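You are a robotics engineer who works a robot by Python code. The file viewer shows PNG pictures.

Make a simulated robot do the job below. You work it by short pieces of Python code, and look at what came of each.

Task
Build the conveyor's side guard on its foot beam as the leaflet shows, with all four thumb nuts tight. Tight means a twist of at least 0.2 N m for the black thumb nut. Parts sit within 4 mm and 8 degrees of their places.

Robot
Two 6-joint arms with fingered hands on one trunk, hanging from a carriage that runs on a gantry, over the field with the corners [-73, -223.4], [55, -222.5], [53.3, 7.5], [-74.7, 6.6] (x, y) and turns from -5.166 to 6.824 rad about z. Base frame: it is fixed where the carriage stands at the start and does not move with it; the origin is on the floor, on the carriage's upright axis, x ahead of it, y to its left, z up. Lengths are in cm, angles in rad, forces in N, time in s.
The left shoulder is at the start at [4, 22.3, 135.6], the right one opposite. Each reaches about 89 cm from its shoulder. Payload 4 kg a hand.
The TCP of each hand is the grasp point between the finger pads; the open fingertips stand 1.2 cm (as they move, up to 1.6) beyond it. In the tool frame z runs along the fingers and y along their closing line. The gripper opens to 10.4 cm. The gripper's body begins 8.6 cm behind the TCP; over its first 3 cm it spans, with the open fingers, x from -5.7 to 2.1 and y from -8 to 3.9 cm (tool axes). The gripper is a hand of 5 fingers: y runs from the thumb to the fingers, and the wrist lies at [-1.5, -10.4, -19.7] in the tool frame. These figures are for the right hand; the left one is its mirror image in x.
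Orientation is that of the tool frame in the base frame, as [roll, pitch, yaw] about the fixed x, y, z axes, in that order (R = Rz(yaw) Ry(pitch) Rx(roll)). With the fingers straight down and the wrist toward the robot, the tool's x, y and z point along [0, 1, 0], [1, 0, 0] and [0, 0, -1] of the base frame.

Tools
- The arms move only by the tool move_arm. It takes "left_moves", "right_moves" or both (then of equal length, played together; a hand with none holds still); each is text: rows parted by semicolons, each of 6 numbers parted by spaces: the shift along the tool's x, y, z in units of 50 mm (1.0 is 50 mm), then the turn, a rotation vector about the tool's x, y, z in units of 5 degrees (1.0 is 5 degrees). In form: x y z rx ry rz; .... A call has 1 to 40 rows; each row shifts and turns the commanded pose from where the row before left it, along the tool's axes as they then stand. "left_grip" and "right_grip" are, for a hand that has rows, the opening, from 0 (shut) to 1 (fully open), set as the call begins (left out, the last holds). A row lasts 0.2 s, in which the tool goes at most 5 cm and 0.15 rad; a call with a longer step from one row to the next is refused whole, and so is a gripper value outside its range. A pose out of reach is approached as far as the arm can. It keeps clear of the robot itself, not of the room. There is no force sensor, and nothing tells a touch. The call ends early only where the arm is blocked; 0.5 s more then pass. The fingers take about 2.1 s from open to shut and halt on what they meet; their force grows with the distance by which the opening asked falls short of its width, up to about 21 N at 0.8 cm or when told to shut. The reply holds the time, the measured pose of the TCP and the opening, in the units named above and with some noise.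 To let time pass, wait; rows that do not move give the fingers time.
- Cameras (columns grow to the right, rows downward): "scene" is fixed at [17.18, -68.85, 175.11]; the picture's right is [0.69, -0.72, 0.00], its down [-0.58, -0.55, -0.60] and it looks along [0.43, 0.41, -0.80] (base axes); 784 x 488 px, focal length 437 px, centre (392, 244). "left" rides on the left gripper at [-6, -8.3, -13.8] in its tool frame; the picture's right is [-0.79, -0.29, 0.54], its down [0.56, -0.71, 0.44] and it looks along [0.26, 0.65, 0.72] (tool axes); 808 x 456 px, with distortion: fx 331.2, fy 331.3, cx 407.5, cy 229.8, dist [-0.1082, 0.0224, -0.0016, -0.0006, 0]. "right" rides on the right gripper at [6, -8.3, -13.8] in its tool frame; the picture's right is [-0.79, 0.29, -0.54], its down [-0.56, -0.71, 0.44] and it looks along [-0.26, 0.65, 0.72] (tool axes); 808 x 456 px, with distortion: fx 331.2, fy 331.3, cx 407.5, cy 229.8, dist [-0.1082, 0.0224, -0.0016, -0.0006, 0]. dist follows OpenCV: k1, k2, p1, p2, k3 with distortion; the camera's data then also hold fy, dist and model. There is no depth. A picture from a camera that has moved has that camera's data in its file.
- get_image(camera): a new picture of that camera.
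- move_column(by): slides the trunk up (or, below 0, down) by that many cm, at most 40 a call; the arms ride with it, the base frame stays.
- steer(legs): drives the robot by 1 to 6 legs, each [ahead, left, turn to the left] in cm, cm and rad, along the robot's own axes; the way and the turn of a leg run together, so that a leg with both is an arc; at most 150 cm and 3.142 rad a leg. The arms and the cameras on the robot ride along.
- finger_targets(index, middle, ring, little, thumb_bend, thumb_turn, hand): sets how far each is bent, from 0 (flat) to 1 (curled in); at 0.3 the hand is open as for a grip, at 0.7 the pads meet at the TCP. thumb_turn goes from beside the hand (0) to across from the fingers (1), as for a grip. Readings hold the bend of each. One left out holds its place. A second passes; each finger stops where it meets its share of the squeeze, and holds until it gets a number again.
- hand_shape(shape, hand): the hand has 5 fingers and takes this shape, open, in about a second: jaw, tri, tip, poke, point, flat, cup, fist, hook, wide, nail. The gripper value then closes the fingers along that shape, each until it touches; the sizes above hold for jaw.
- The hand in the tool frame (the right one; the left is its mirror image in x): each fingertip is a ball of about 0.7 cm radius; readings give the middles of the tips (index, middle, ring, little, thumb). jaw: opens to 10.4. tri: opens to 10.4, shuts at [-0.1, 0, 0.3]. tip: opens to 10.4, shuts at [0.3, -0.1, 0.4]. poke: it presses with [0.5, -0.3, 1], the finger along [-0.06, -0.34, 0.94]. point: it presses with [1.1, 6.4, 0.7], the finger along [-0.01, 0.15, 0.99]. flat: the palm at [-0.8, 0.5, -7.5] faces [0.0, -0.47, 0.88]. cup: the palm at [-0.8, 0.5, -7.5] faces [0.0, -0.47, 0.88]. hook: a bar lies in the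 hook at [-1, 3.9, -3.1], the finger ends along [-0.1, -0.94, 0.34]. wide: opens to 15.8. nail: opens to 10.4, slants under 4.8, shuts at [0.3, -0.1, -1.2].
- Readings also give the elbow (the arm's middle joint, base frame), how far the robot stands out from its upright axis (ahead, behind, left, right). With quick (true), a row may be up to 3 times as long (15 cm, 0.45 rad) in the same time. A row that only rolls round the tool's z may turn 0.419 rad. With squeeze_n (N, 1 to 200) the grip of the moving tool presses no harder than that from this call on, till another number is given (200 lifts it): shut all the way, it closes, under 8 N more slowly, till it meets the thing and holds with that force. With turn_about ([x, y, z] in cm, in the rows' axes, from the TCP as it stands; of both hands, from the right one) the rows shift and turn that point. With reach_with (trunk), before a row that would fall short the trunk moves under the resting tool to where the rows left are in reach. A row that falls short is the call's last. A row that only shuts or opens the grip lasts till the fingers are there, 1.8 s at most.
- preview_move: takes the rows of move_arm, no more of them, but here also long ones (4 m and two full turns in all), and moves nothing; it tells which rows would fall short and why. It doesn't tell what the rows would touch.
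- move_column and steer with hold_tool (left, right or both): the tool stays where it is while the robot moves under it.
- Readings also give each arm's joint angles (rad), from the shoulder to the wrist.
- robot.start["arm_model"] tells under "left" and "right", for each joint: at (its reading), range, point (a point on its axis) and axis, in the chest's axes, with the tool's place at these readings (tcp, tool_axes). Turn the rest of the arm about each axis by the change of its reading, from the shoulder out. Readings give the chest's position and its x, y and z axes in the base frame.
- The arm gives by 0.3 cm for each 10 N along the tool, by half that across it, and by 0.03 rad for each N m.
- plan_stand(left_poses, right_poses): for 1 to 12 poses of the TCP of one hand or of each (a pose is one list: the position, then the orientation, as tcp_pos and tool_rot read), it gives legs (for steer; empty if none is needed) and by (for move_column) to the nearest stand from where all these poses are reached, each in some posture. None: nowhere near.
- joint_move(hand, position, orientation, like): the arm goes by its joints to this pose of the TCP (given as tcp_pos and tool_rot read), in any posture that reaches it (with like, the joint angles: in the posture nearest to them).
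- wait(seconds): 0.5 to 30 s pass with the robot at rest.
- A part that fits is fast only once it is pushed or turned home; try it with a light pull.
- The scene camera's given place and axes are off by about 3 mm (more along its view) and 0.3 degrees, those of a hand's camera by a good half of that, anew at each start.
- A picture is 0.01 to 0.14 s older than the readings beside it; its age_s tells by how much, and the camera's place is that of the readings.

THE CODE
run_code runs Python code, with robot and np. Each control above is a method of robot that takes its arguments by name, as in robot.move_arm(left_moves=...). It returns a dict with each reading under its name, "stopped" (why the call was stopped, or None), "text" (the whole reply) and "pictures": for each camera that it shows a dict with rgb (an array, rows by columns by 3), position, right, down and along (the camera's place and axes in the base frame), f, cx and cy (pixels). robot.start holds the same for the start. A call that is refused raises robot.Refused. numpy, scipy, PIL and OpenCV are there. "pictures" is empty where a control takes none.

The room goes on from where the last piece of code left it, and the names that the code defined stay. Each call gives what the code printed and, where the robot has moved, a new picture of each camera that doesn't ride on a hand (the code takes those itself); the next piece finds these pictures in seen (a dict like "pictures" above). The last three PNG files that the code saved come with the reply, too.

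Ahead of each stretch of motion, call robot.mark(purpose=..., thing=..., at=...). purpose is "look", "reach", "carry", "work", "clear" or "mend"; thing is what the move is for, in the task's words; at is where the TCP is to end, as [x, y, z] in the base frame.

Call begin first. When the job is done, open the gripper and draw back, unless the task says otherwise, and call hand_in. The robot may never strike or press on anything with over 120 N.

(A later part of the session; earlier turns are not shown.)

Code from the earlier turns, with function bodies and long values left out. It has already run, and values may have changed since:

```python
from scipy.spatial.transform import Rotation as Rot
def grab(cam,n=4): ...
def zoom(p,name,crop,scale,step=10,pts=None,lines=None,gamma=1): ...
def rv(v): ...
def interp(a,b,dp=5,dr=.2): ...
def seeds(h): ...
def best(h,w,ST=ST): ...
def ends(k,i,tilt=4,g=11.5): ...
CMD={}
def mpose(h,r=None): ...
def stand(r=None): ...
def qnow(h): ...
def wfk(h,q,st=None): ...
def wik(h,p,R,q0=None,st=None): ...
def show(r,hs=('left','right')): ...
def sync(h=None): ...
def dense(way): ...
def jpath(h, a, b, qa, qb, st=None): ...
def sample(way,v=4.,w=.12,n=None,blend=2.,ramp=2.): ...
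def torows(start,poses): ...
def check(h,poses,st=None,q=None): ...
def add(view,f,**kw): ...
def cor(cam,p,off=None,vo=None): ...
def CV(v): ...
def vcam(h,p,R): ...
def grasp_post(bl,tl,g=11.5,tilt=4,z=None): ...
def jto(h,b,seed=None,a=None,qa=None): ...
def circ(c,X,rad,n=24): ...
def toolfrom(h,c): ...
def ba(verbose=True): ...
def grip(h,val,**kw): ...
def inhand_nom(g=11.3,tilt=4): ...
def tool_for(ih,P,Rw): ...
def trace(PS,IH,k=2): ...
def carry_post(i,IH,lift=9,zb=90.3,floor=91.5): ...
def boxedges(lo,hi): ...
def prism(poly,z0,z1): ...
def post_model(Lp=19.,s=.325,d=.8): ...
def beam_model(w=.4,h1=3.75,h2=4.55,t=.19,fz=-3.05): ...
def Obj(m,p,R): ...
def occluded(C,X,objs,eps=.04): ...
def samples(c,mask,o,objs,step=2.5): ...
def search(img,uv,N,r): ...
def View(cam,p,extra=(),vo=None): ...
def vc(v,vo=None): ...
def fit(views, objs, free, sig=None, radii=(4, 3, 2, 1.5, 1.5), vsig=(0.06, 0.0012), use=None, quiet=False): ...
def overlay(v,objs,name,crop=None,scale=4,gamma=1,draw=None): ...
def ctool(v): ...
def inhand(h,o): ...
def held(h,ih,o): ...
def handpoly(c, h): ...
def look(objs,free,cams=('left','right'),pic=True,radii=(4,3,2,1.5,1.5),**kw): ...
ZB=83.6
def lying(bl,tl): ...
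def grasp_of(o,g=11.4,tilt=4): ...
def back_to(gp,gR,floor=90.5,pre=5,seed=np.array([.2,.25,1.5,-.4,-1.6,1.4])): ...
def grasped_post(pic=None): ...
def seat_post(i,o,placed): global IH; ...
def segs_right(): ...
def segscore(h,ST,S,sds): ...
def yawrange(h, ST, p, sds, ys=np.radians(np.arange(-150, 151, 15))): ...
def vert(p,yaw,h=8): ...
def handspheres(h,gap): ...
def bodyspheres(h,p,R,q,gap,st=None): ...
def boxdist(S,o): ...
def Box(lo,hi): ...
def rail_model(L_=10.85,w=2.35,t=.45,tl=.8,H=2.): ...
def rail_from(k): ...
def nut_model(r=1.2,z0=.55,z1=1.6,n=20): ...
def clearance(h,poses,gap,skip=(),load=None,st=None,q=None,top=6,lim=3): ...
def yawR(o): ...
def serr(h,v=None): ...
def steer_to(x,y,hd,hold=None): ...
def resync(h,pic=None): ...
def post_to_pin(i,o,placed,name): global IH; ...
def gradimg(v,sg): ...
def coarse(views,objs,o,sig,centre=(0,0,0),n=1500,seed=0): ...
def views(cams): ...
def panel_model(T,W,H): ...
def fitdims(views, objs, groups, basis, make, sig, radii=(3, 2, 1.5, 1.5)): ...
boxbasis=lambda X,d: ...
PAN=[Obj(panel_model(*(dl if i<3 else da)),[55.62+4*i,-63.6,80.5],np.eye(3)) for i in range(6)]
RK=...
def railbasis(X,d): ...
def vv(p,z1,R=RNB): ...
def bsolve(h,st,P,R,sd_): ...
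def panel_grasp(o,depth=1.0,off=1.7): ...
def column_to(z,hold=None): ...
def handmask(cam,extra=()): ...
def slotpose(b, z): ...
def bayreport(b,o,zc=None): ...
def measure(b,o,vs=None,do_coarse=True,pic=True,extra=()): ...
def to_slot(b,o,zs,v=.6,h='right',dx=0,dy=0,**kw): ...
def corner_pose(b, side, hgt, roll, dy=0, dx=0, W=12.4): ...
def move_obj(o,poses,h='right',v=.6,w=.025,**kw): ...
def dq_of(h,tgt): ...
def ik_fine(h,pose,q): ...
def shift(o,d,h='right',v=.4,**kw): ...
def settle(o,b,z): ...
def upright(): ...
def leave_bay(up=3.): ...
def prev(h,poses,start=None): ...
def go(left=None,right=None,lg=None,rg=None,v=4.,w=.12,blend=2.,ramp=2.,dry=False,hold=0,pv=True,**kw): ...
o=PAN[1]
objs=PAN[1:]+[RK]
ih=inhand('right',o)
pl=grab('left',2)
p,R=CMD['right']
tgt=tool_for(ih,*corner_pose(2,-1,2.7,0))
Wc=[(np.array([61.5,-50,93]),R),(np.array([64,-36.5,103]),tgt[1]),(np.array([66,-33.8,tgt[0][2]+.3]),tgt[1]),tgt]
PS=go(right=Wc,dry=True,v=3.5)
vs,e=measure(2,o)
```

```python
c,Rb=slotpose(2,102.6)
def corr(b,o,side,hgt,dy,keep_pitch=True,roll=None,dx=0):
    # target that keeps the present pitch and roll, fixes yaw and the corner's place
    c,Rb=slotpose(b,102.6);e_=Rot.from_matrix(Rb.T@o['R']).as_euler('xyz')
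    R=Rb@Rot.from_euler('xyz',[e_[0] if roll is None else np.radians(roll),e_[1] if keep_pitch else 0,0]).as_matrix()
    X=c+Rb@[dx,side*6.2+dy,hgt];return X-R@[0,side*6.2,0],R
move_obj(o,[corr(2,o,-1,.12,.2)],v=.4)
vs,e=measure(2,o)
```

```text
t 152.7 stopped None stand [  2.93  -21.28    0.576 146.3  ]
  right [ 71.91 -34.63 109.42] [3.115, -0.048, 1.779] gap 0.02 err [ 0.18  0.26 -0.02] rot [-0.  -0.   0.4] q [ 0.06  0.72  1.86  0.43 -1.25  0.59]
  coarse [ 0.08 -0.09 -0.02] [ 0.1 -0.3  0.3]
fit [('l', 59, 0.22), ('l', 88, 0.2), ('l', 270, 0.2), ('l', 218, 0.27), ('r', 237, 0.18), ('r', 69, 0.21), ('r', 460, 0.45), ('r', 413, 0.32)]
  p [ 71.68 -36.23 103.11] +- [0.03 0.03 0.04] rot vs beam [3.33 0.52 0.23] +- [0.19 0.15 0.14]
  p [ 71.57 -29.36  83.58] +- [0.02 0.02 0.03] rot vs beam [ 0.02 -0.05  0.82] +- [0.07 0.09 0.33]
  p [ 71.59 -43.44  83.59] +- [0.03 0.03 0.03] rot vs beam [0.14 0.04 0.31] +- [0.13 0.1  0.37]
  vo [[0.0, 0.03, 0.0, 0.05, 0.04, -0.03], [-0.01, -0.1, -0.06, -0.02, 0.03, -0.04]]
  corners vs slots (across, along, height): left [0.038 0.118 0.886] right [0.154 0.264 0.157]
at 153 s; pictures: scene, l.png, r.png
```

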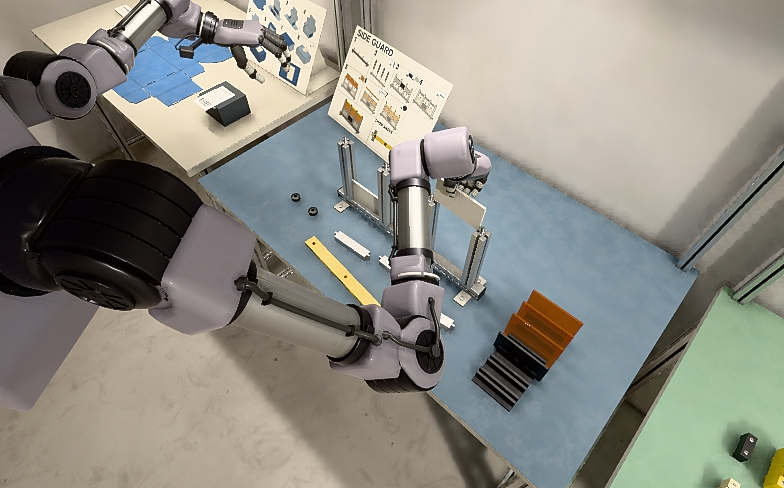

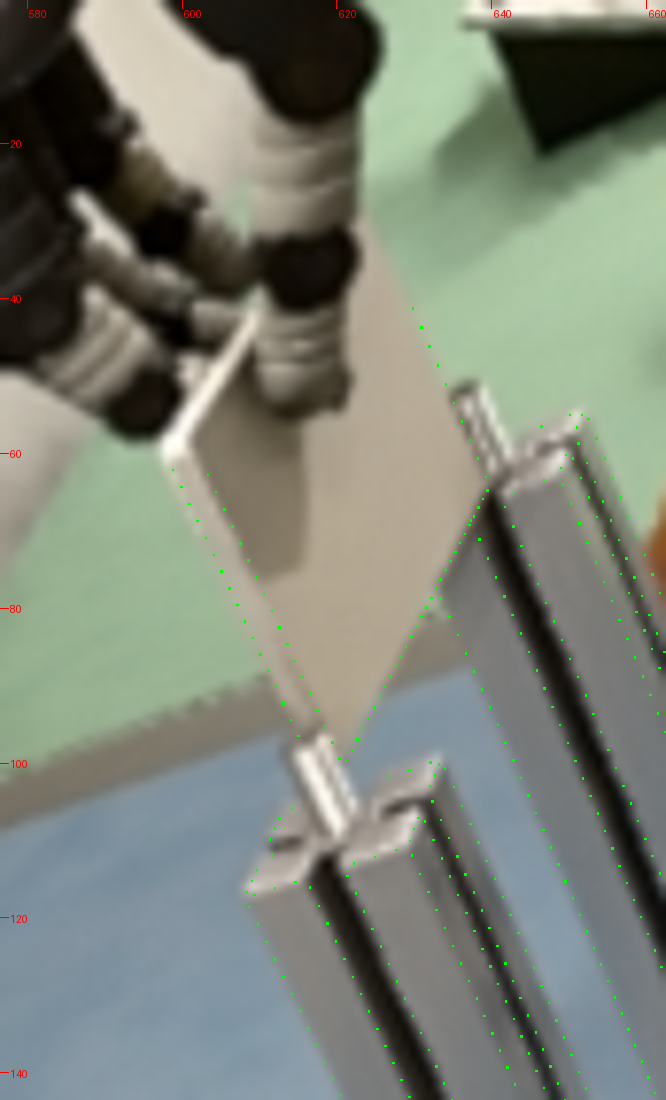

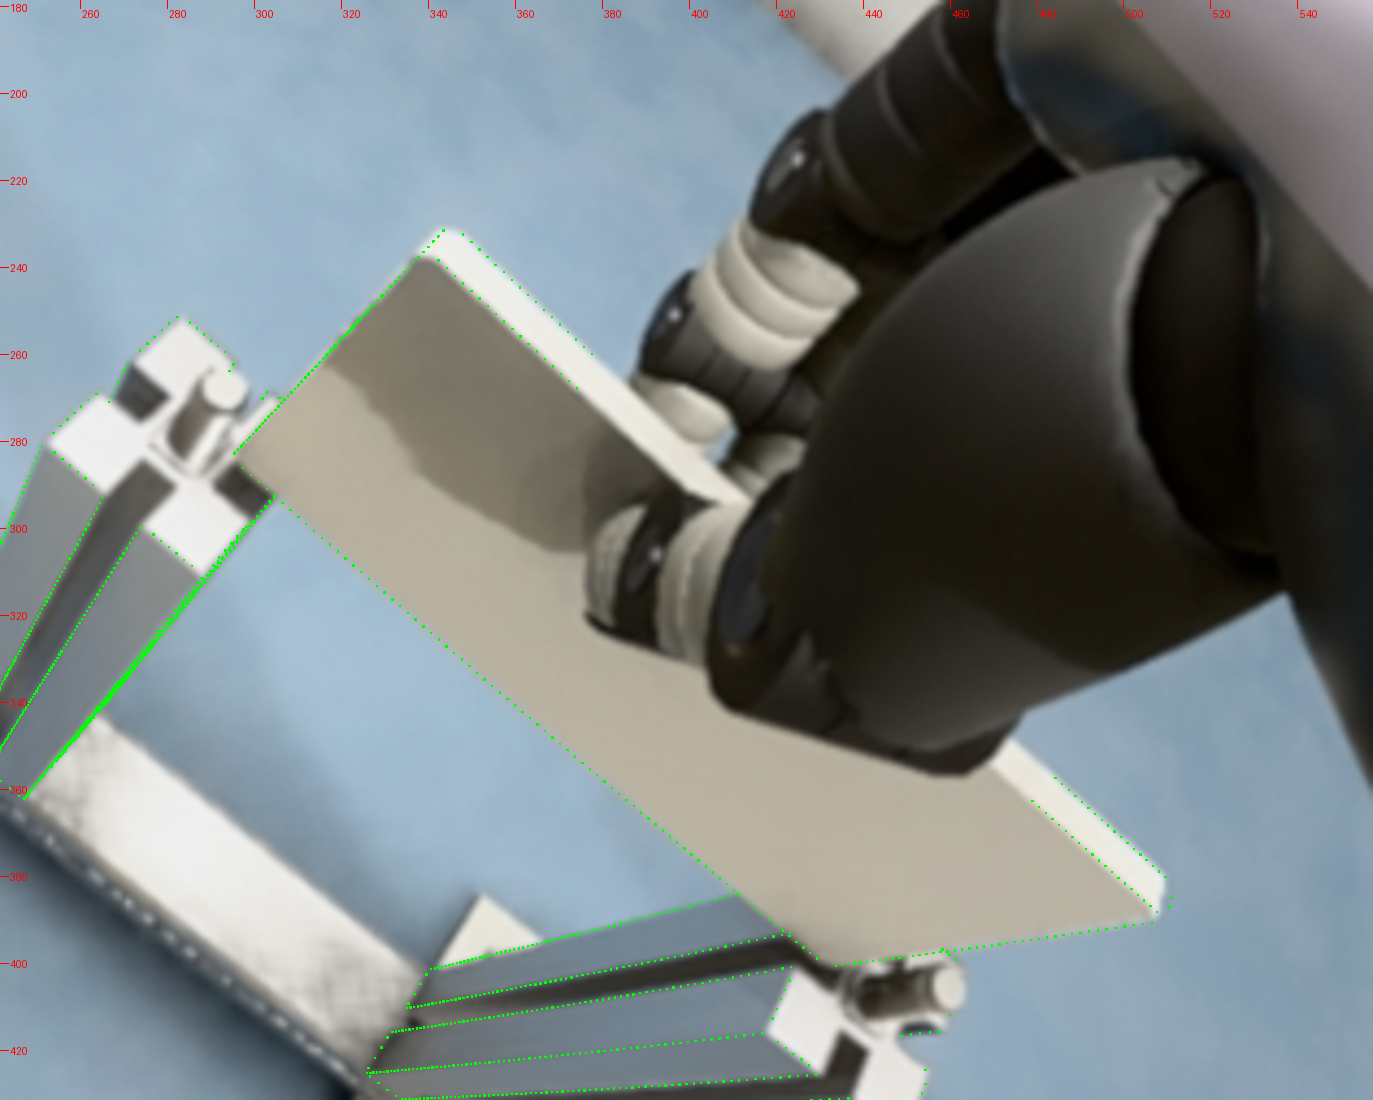

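```python
shift(o,np.array([-.1,-.02,-.07]))
vs,e=measure(2,o,do_coarse=False)
```

```text
dq mrad [-4.5  1.   2.6 -0.8  2.   2.7]
t 153.5 stopped None stand [  2.92  -21.28    0.576 146.3  ]
  right [ 71.76 -34.64 109.24] [3.115, -0.048, 1.779] gap 0.02 err [ 0.13  0.27 -0.13] rot [-0.  -0.   0.4] q [ 0.06  0.72  1.86  0.43 -1.25  0.59]
fit [('l', 59, 0.21), ('l', 88, 0.22), ('l', 270, 0.22), ('l', 217, 0.26), ('r', 236, 0.19), ('r', 69, 0.21), ('r', 460, 0.45), ('r', 409, 0.31)]
  p [ 71.59 -36.2  103.05] +- [0.03 0.03 0.04] rot vs beam [3.25 0.55 0.01] +- [0.21 0.15 0.15]
  p [ 71.58 -29.33  83.59] +- [0.02 0.02 0.03] rot vs beam [-0.04 -0.03  1.58] +- [0.07 0.1  0.34]
  p [ 71.6  -43.45  83.59] +- [0.03 0.03 0.03] rot vs beam [0.12 0.09 0.34] +- [0.13 0.1  0.37]
  vo [[0.0, 0.03, 0.01, 0.05, 0.04, -0.03], [0.05, -0.0, -0.05, 0.04, -0.04, 0.02]]
  corners vs slots (across, along, height): left [-0.044  0.103  0.808] right [0.024 0.3   0.101]
at 154 s; pictures: scene, l.png, r.png
```

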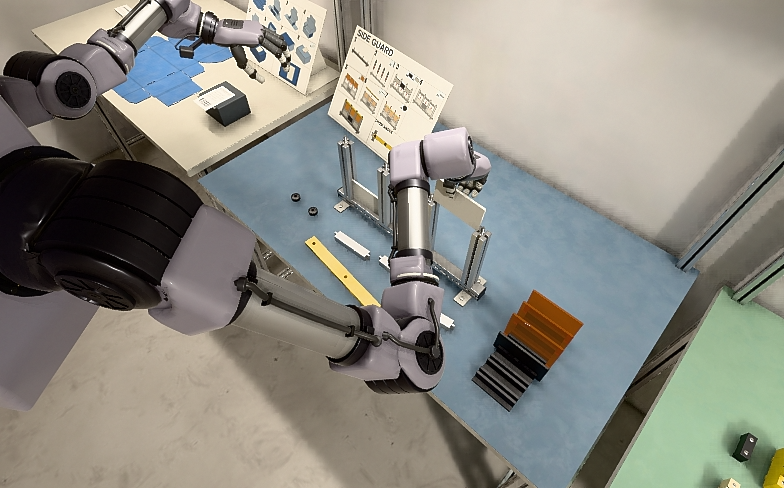

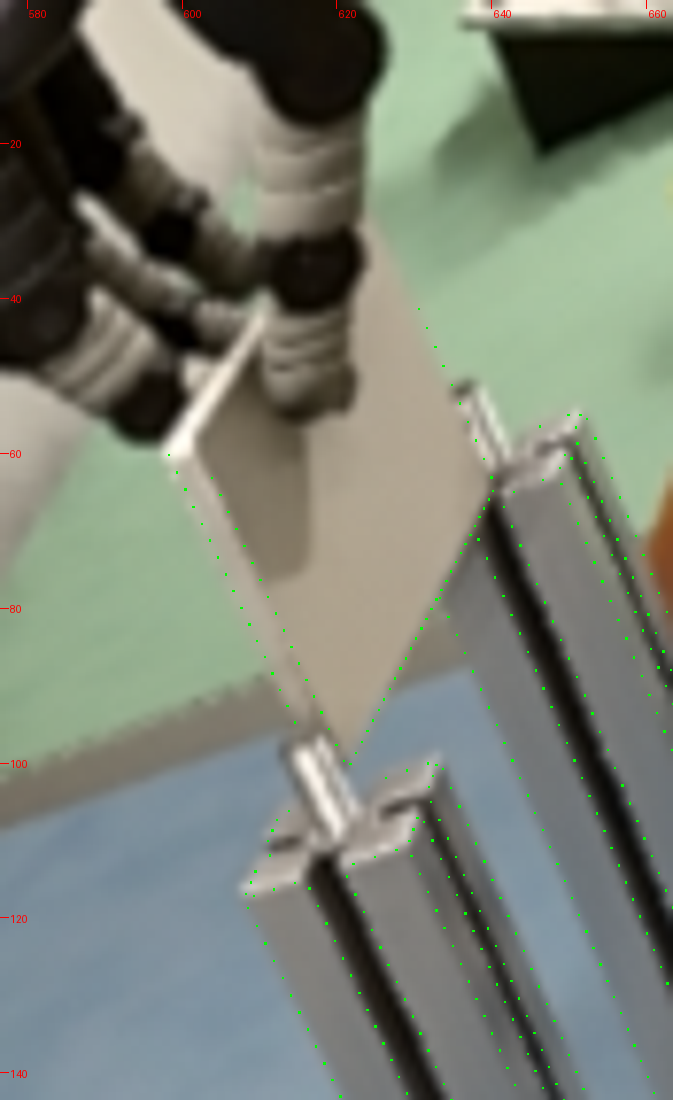

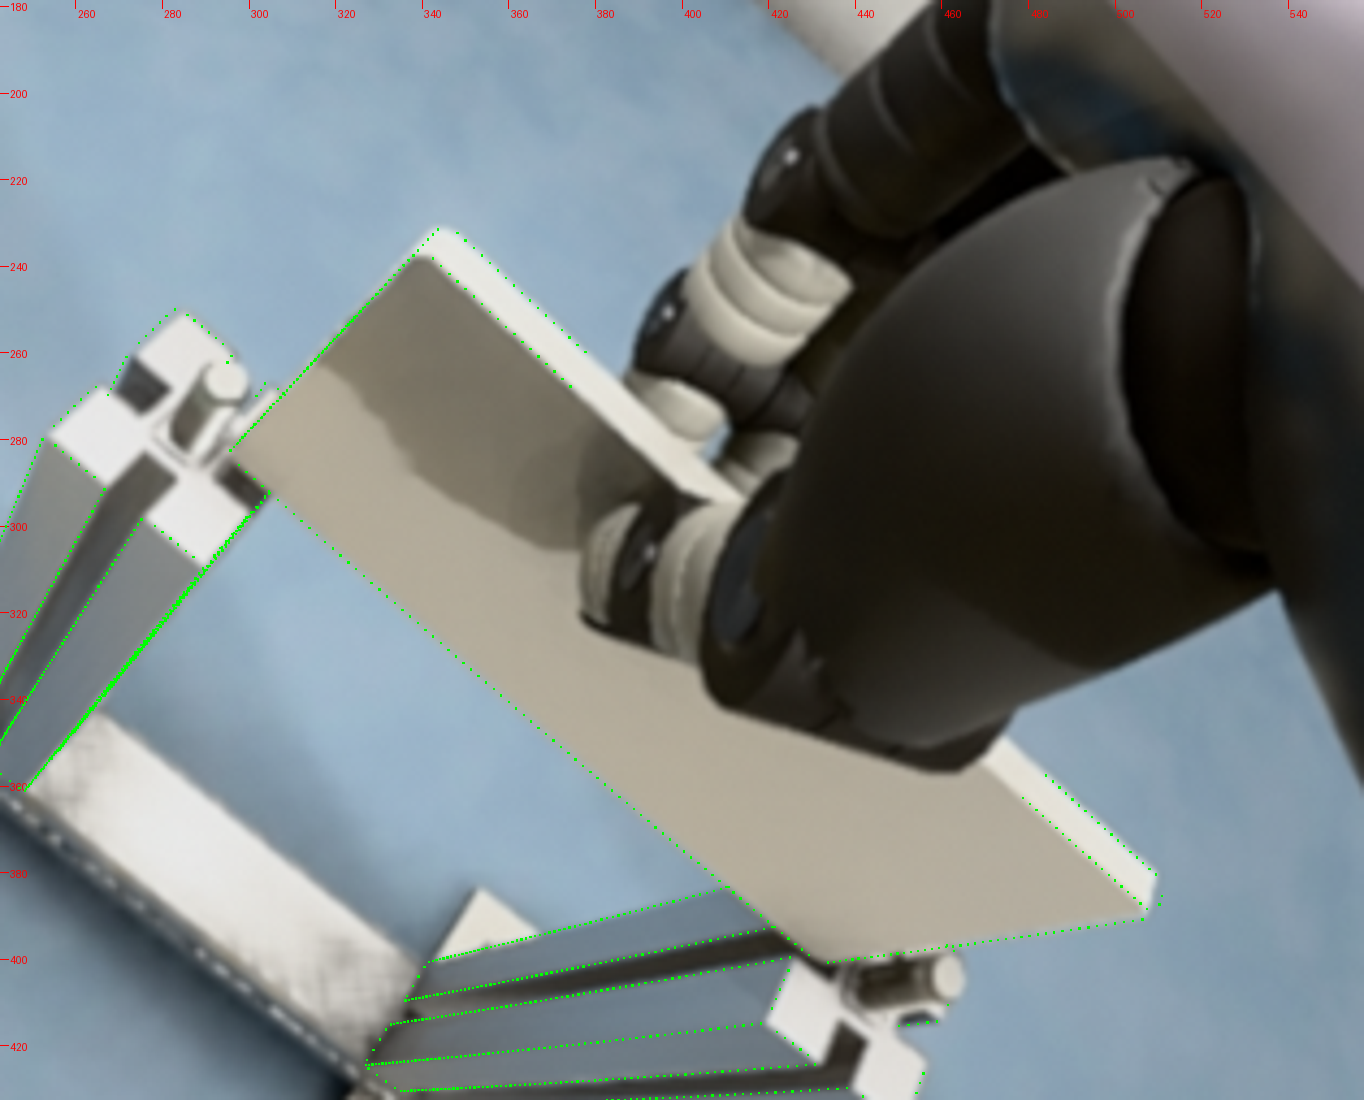

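```python
_meas=measure
def meas(b,o,up=True,**kw):
    if up: upright()
    return _meas(b,o,**kw)
p,R=CMD['right'];ih=inhand('right',o)
go(right=[(p+[0,0,-.35],R),(p+[.0,-.33,-.62],R)],v=.3,blend=.1);held('right',ih,o)
vs,e=meas(2,o,do_coarse=False)
```

```text
t 154.8 stopped None stand [  2.92  -21.28    0.576 146.3  ]
  right [ 71.58 -34.99 108.58] [3.115, -0.048, 1.779] gap 0.02 err [-0.05  0.25 -0.17] rot [-0.  -0.   0.4] q [ 0.04  0.72  1.85  0.43 -1.22  0.59]
fit [('l', 55, 0.23), ('l', 88, 0.2), ('l', 272, 0.17), ('l', 216, 0.27), ('r', 231, 0.2), ('r', 70, 0.16), ('r', 456, 0.45), ('r', 413, 0.31)]
  p [ 71.51 -36.54 102.36] +- [0.03 0.03 0.04] rot vs beam [3.75 0.41 0.01] +- [0.2  0.16 0.15]
  p [ 71.56 -29.39  83.59] +- [0.02 0.02 0.03] rot vs beam [-0.1  -0.02 -0.09] +- [0.07 0.09 0.31]
  p [ 71.6  -43.42  83.6 ] +- [0.03 0.03 0.03] rot vs beam [0.31 0.01 0.31] +- [0.13 0.1  0.37]
  vo [[0.01, 0.03, 0.01, 0.06, 0.04, -0.03], [-0.03, -0.02, -0.05, 0.02, 0.05, 0.03]]
  corners vs slots (across, along, height): left [-0.098 -0.196  0.178] right [-0.045 -0.004 -0.643]
at 155 s; pictures: scene, l.png, r.png
```

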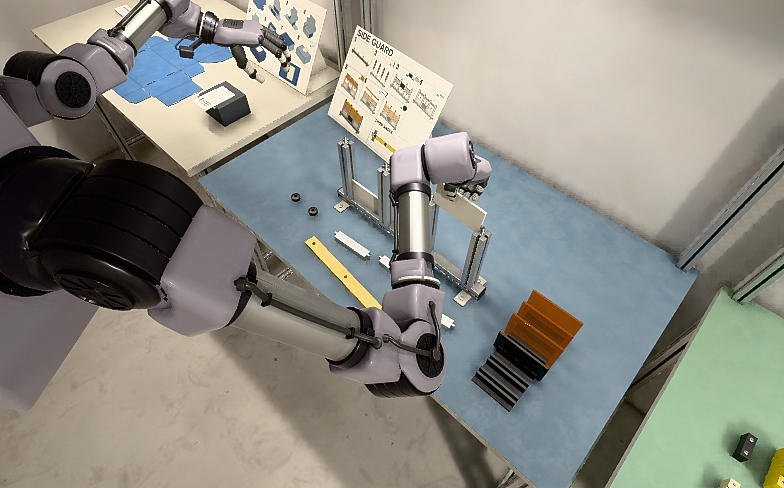

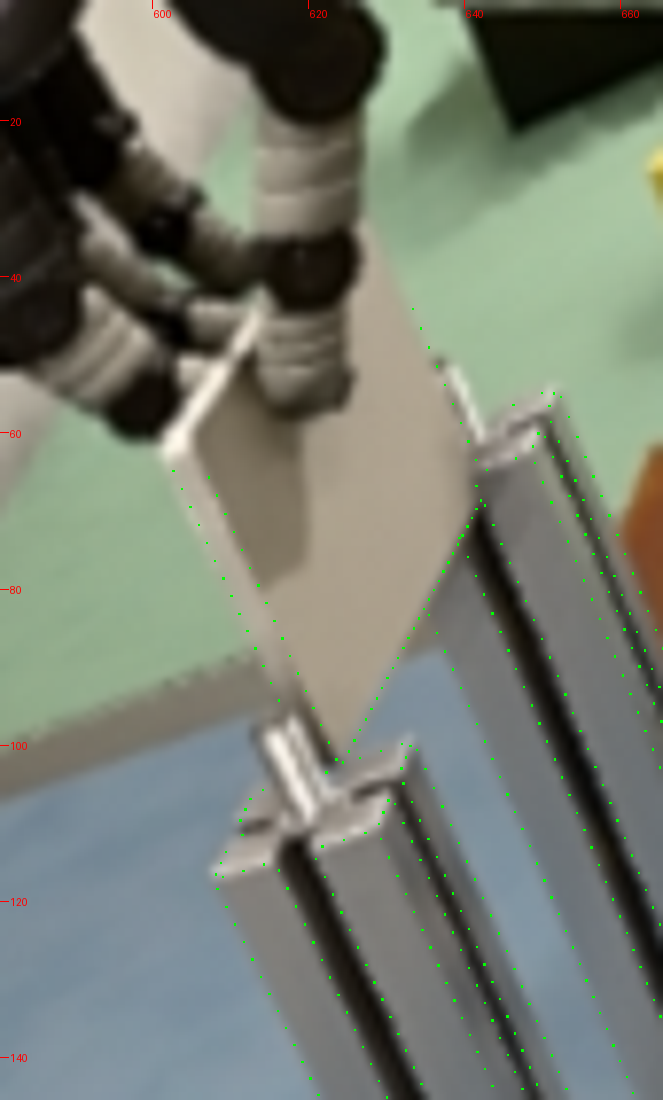

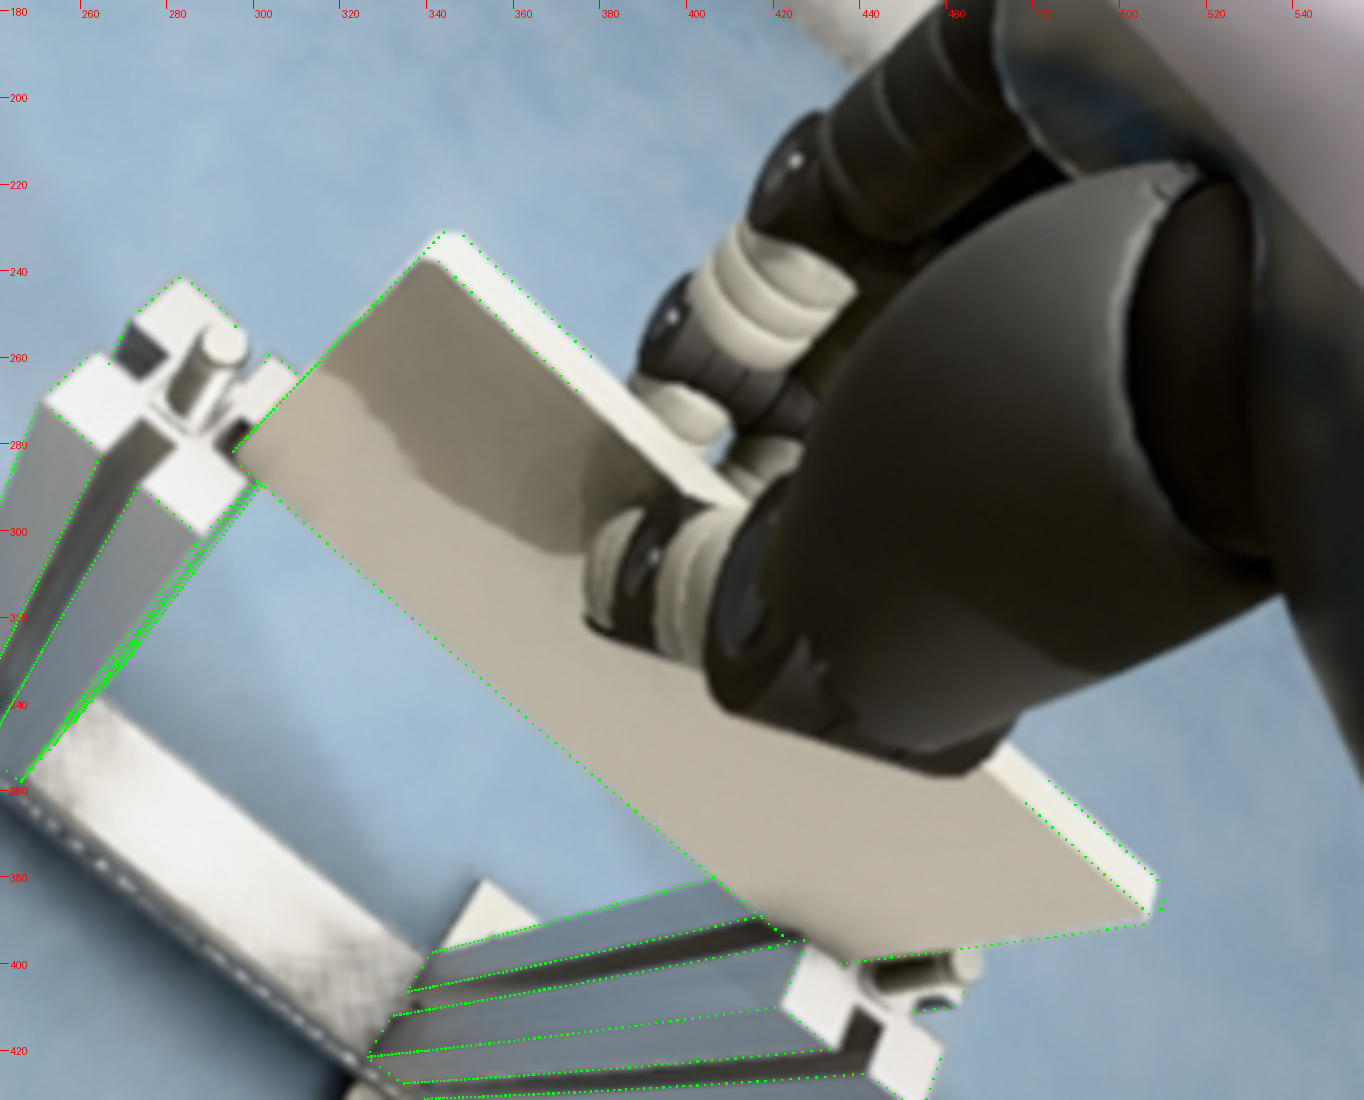

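```python
shift(o,np.array([.07,0,-.08]))
vs,e=meas(2,o,do_coarse=False,pic=False)
if abs(e[0,0])<.065 and e[0,1]<0.02:
    shift(o,np.array([0,0,-.5]),v=.3)
    vs,e=meas(2,o,do_coarse=False)
```

```text
dq mrad [ 2.2 -2.6 -4.3 -0.9  1.5 -3.2]
t 155.4 stopped None stand [  2.92  -21.27    0.576 146.3  ]
  right [ 71.68 -34.92 108.53] [3.115, -0.048, 1.779] gap 0.02 err [-0.02  0.32 -0.14] rot [-0.  -0.   0.4] q [ 0.04  0.72  1.84  0.43 -1.22  0.59]
fit [('l', 54, 0.2), ('l', 89, 0.19), ('l', 276, 0.17), ('l', 218, 0.29), ('r', 232, 0.18), ('r', 69, 0.25), ('r', 456, 0.42), ('r', 415, 0.29)]
  p [ 71.55 -36.46 102.27] +- [0.03 0.03 0.04] rot vs beam [3.5  0.51 0.08] +- [0.2  0.15 0.15]
  p [ 71.56 -29.39  83.59] +- [0.02 0.02 0.03] rot vs beam [-0.16 -0.01 -0.24] +- [0.07 0.09 0.3 ]
  p [ 71.6  -43.42  83.6 ] +- [0.03 0.03 0.03] rot vs beam [0.19 0.07 0.42] +- [0.13 0.1  0.36]
  vo [[-0.0, 0.03, 0.01, 0.06, 0.04, -0.01], [-0.08, -0.05, -0.03, -0.01, 0.07, -0.05]]
  corners vs slots (across, along, height): left [-0.061 -0.13   0.052] right [-0.015  0.032 -0.713]
  dq mrad [ -1.8  -9.8 -10.   -7.5   9.7  -6.5]
t 156.3 stopped None stand [  2.92  -21.28    0.576 146.3  ]
  right [ 71.79 -35.03 108.01] [3.116, -0.051, 1.777] gap 0.02 err [ 0.09  0.21 -0.16] rot [0.1 0.1 0.3] q [ 0.04  0.71  1.83  0.42 -1.21  0.58]
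fit [('l', 49, 0.28), ('l', 87, 0.17), ('l', 279, 0.17), ('l', 215, 0.27), ('r', 229, 0.17), ('r', 66, 0.25), ('r', 468, 0.42), ('r', 421, 0.31)]
  p [ 71.6  -36.49 101.85] +- [0.03 0.03 0.04] rot vs beam [3.75 0.54 0.05] +- [0.2  0.16 0.15]
  p [ 71.55 -29.39  83.59] +- [0.02 0.02 0.03] rot vs beam [-0.14  0.02 -0.11] +- [0.07 0.09 0.29]
  p [ 71.6  -43.43  83.6 ] +- [0.03 0.03 0.03] rot vs beam [0.4  0.06 0.3 ] +- [0.13 0.1  0.34]
  vo [[-0.01, 0.03, 0.0, 0.06, 0.04, -0.01], [-0.06, 0.03, 0.03, 0.03, -0.0, 0.04]]
  corners vs slots (across, along, height): left [-0.014 -0.161 -0.34 ] right [ 0.037  0.072 -1.165]
at 156 s; pictures: scene, l.png, r.png
```

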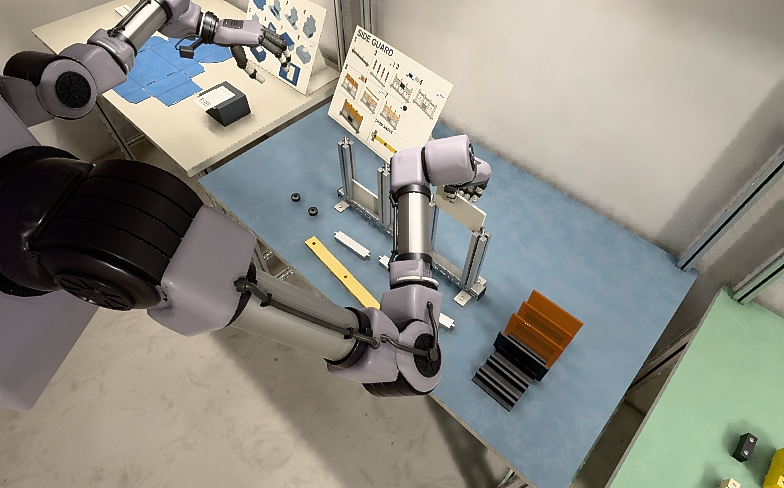

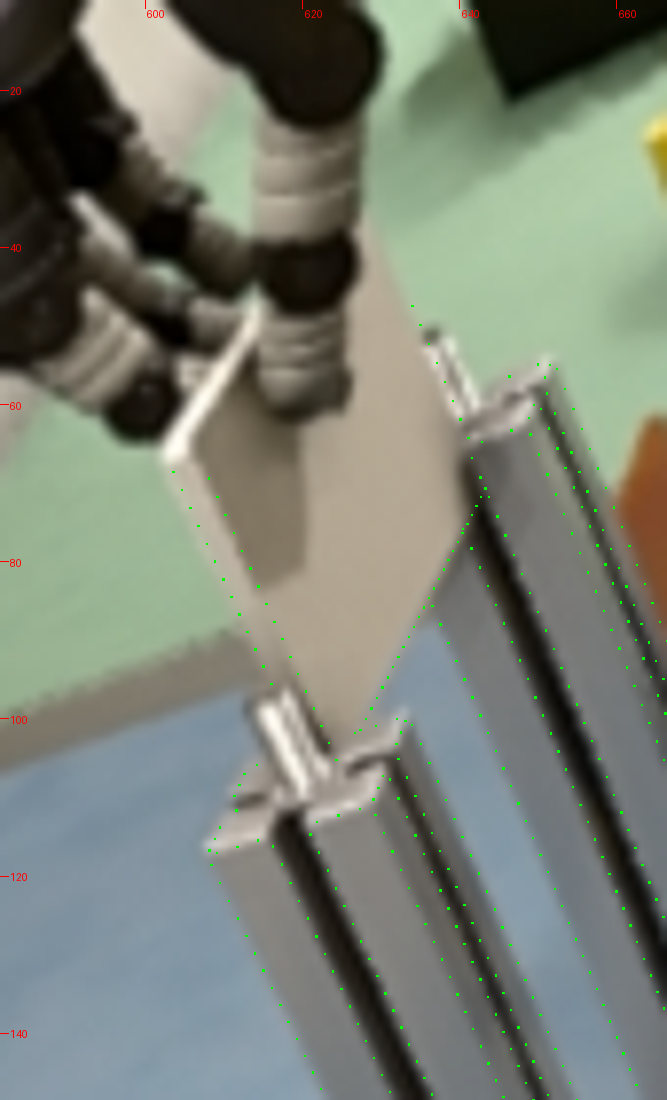

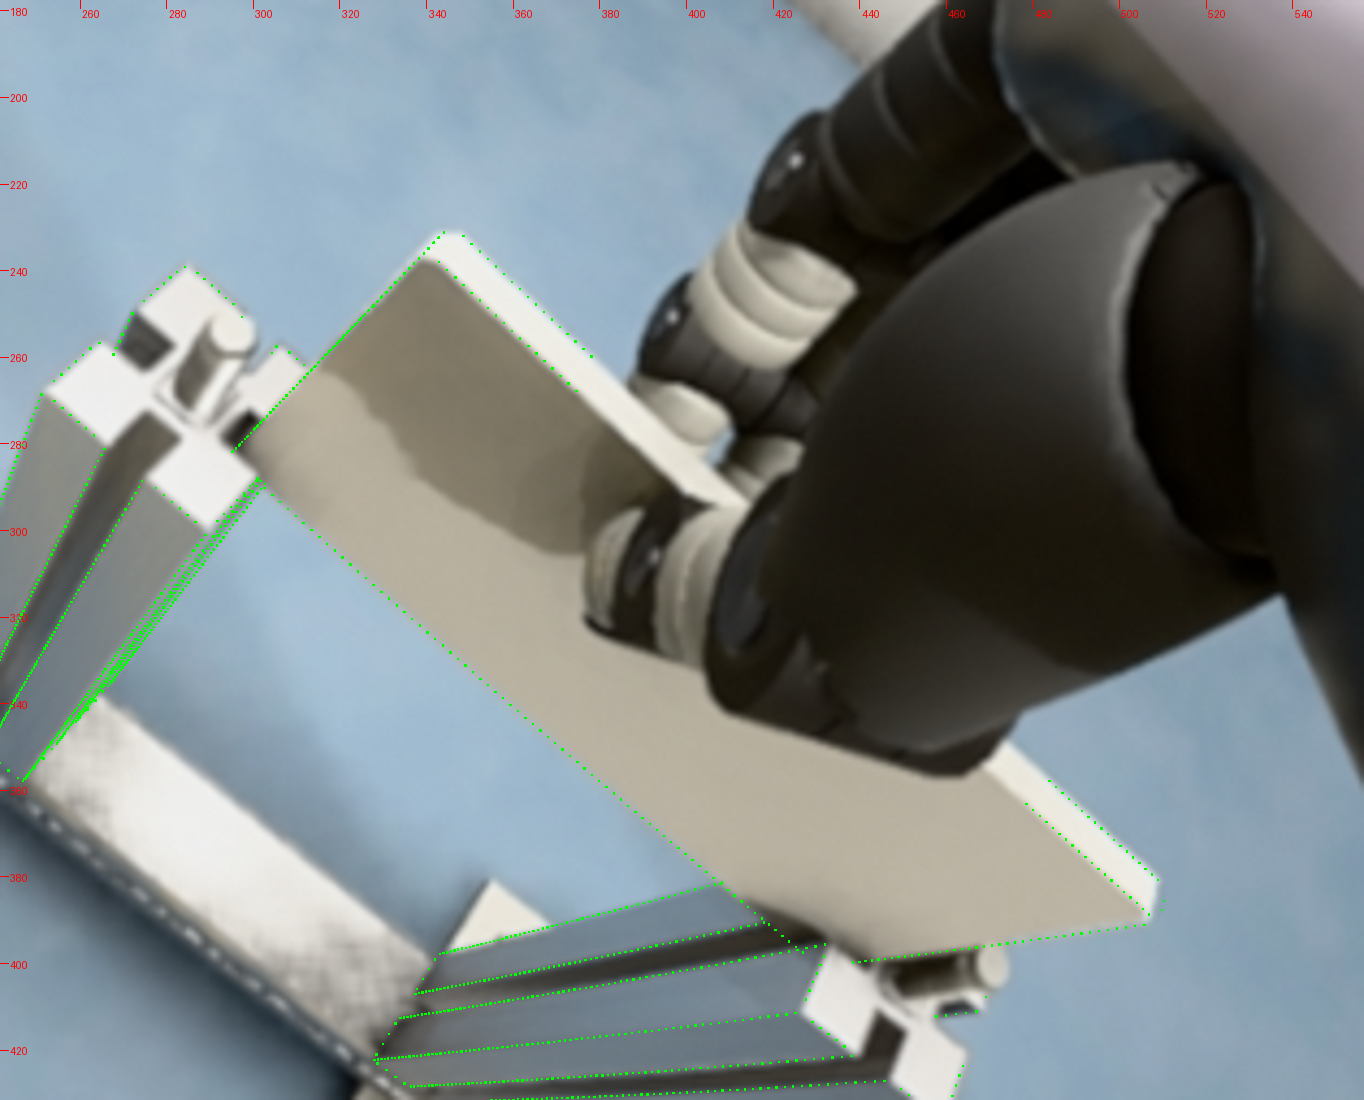

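```python
upright()
c,Rb=slotpose(2,102.6)
move_obj(o,[(np.r_[c[:2],100.9],Rb@rv([np.radians(.5),0,0])),(np.r_[c[:2],99.5],Rb@rv([np.radians(.3),0,0]))],v=.6)
vs,e=meas(2,o,do_coarse=False)
upright();ih=inhand('right',o)
PS=go(right=[tool_for(ih,np.r_[c[:2],z],Rb) for z in (98,ZB)],dry=True,v=1.4);clearance('right',PS['right'],0)
```

```text
t 158.0 stopped None stand [  2.92  -21.28    0.576 146.3  ]
  right [ 71.8  -34.56 105.55] [3.12, 0.008, 1.776] gap 0.02 err [ 0.18  0.2  -0.19] rot [0.2 0.2 0.2] q [ 0.07  0.6   1.78  0.3  -1.22  0.51]
fit [('l', 30, 0.23), ('l', 86, 0.18), ('l', 279, 0.17), ('l', 205, 0.28), ('r', 190, 0.16), ('r', 62, 0.31), ('r', 336, 0.28), ('r', 421, 0.29)]
  p [ 71.55 -36.38  99.51] +- [0.03 0.04 0.05] rot vs beam [ 0.14 -0.06 -0.06] +- [0.29 0.16 0.2 ]
  p [ 71.55 -29.37  83.58] +- [0.02 0.02 0.03] rot vs beam [-0.07  0.01 -0.34] +- [0.07 0.09 0.36]
  p [ 71.61 -43.42  83.6 ] +- [0.03 0.03 0.03] rot vs beam [0.16 0.03 0.42] +- [0.14 0.1  0.34]
  vo [[-0.01, 0.02, 0.01, 0.06, 0.04, -0.0], [-0.02, -0.03, 0.03, -0.03, -0.01, -0.01]]
  corners vs slots (across, along, height): left [-0.046 -0.029 -3.055] right [-0.02   0.09  -3.105]
right n 14 margin 0.74 smin 0.36 dq 0.05 q [ 0.1   0.4   1.3   0.15 -0.79  0.38]
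  preview: every row is in reach
right fingertips at the last pose, as now bent (base frame): [[72.4, -33.9, 89.3], [72.5, -35.5, 89.3], [72.5, -37.1, 89.7], [72.9, -38.9, 90.9], [71.0, -34.8, 89.4]]
  clearance: [('post3', 'finger', 1.1, 9), ('post3', 'palm', 1.2, 10), ('post4', 'palm', 1.5, 12), ('post3', 'tip', 1.7, 6), ('post4', 'tip', 2.1, 4), ('post4', 'finger', 2.5, 8)]
at 158 s; pictures: scene, l.png, r.png
```

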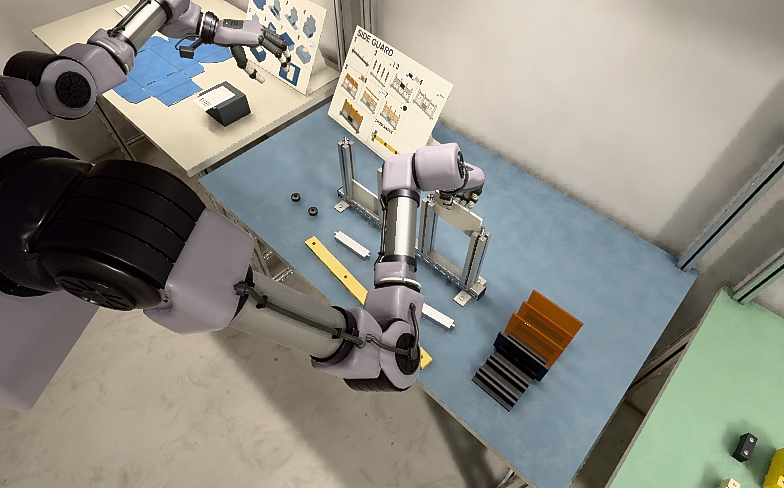

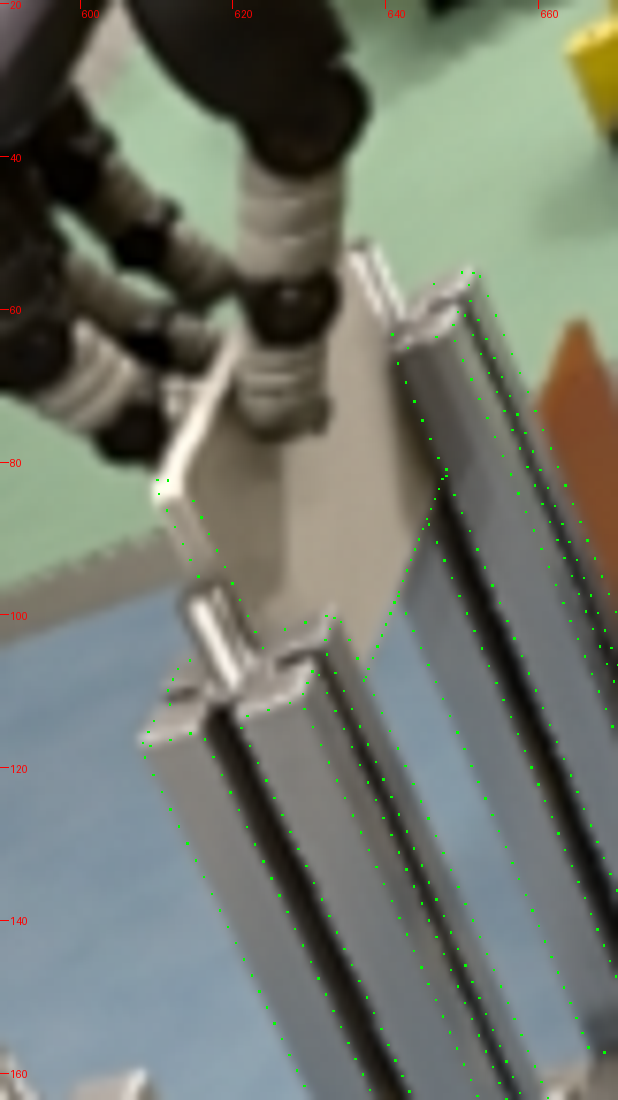

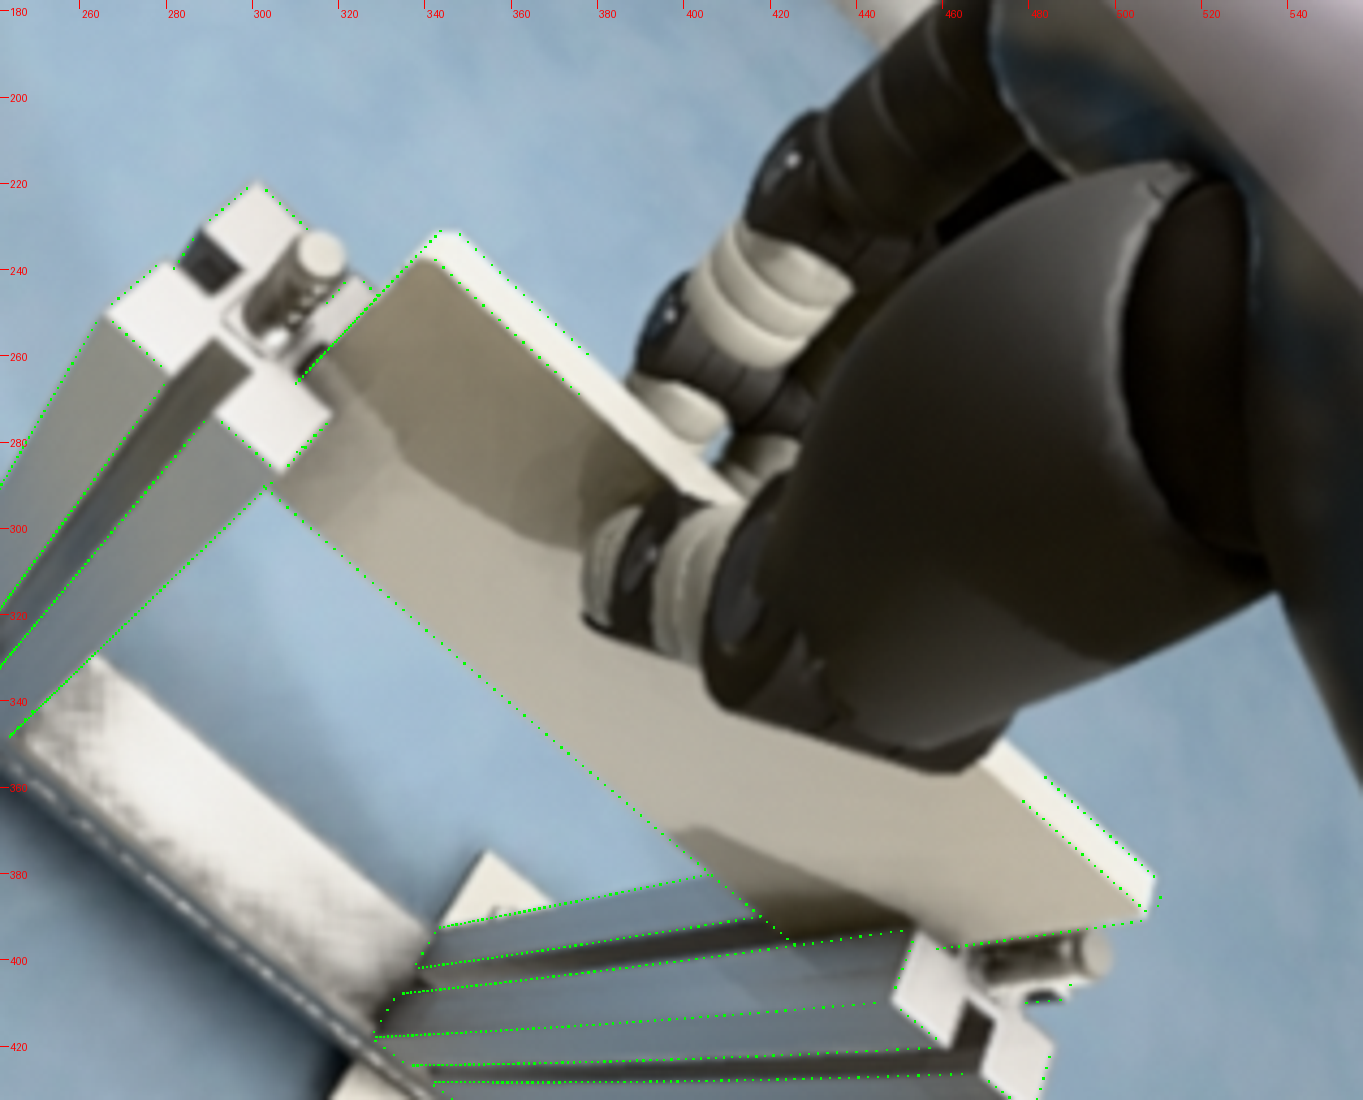

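```python
move_obj(o,[(np.r_[c[:2],98.],Rb),(np.r_[c[:2],ZB+.0],Rb)],v=1.4)
vs,e=meas(2,o,do_coarse=False)
```

```text
t 161.1 stopped None stand [  2.92  -21.29    0.576 146.3  ]
  right [ 71.8  -34.47  89.74] [3.114, 0.015, 1.774] gap 0.02 err [ 0.15  0.29 -0.08] rot [ 0.1 -0.3  0. ] q [ 0.1   0.39  1.3   0.14 -0.78  0.38]
fit [('l', 2, 0.57), ('l', 83, 0.17), ('l', 136, 0.15), ('l', 22, 0.66), ('r', 47, 0.14), ('r', 20, 0.16), ('r', 483, 0.44), ('r', 322, 0.21)]
  p [ 71.74 -36.45  83.36] +- [0.15 0.27 0.27] rot vs beam [1.33 0.3  1.08] +- [1.72 0.9  1.3 ]
  p [ 71.52 -29.35  83.59] +- [0.03 0.02 0.02] rot vs beam [ 0.    0.   -0.56] +- [0.07 0.12 0.44]
  p [ 71.61 -43.41  83.6 ] +- [0.03 0.03 0.03] rot vs beam [0.17 0.14 0.35] +- [0.28 0.2  0.26]
  vo [[-0.01, 0.03, 0.01, 0.04, 0.01, -0.03], [-0.03, -0.02, 0.05, -0.05, 0.02, -0.01]]
  corners vs slots (across, along, height): left [  0.064  -0.104 -19.079] right [  0.302  -0.037 -19.385]
at 161 s; pictures: scene, l.png, r.png
```

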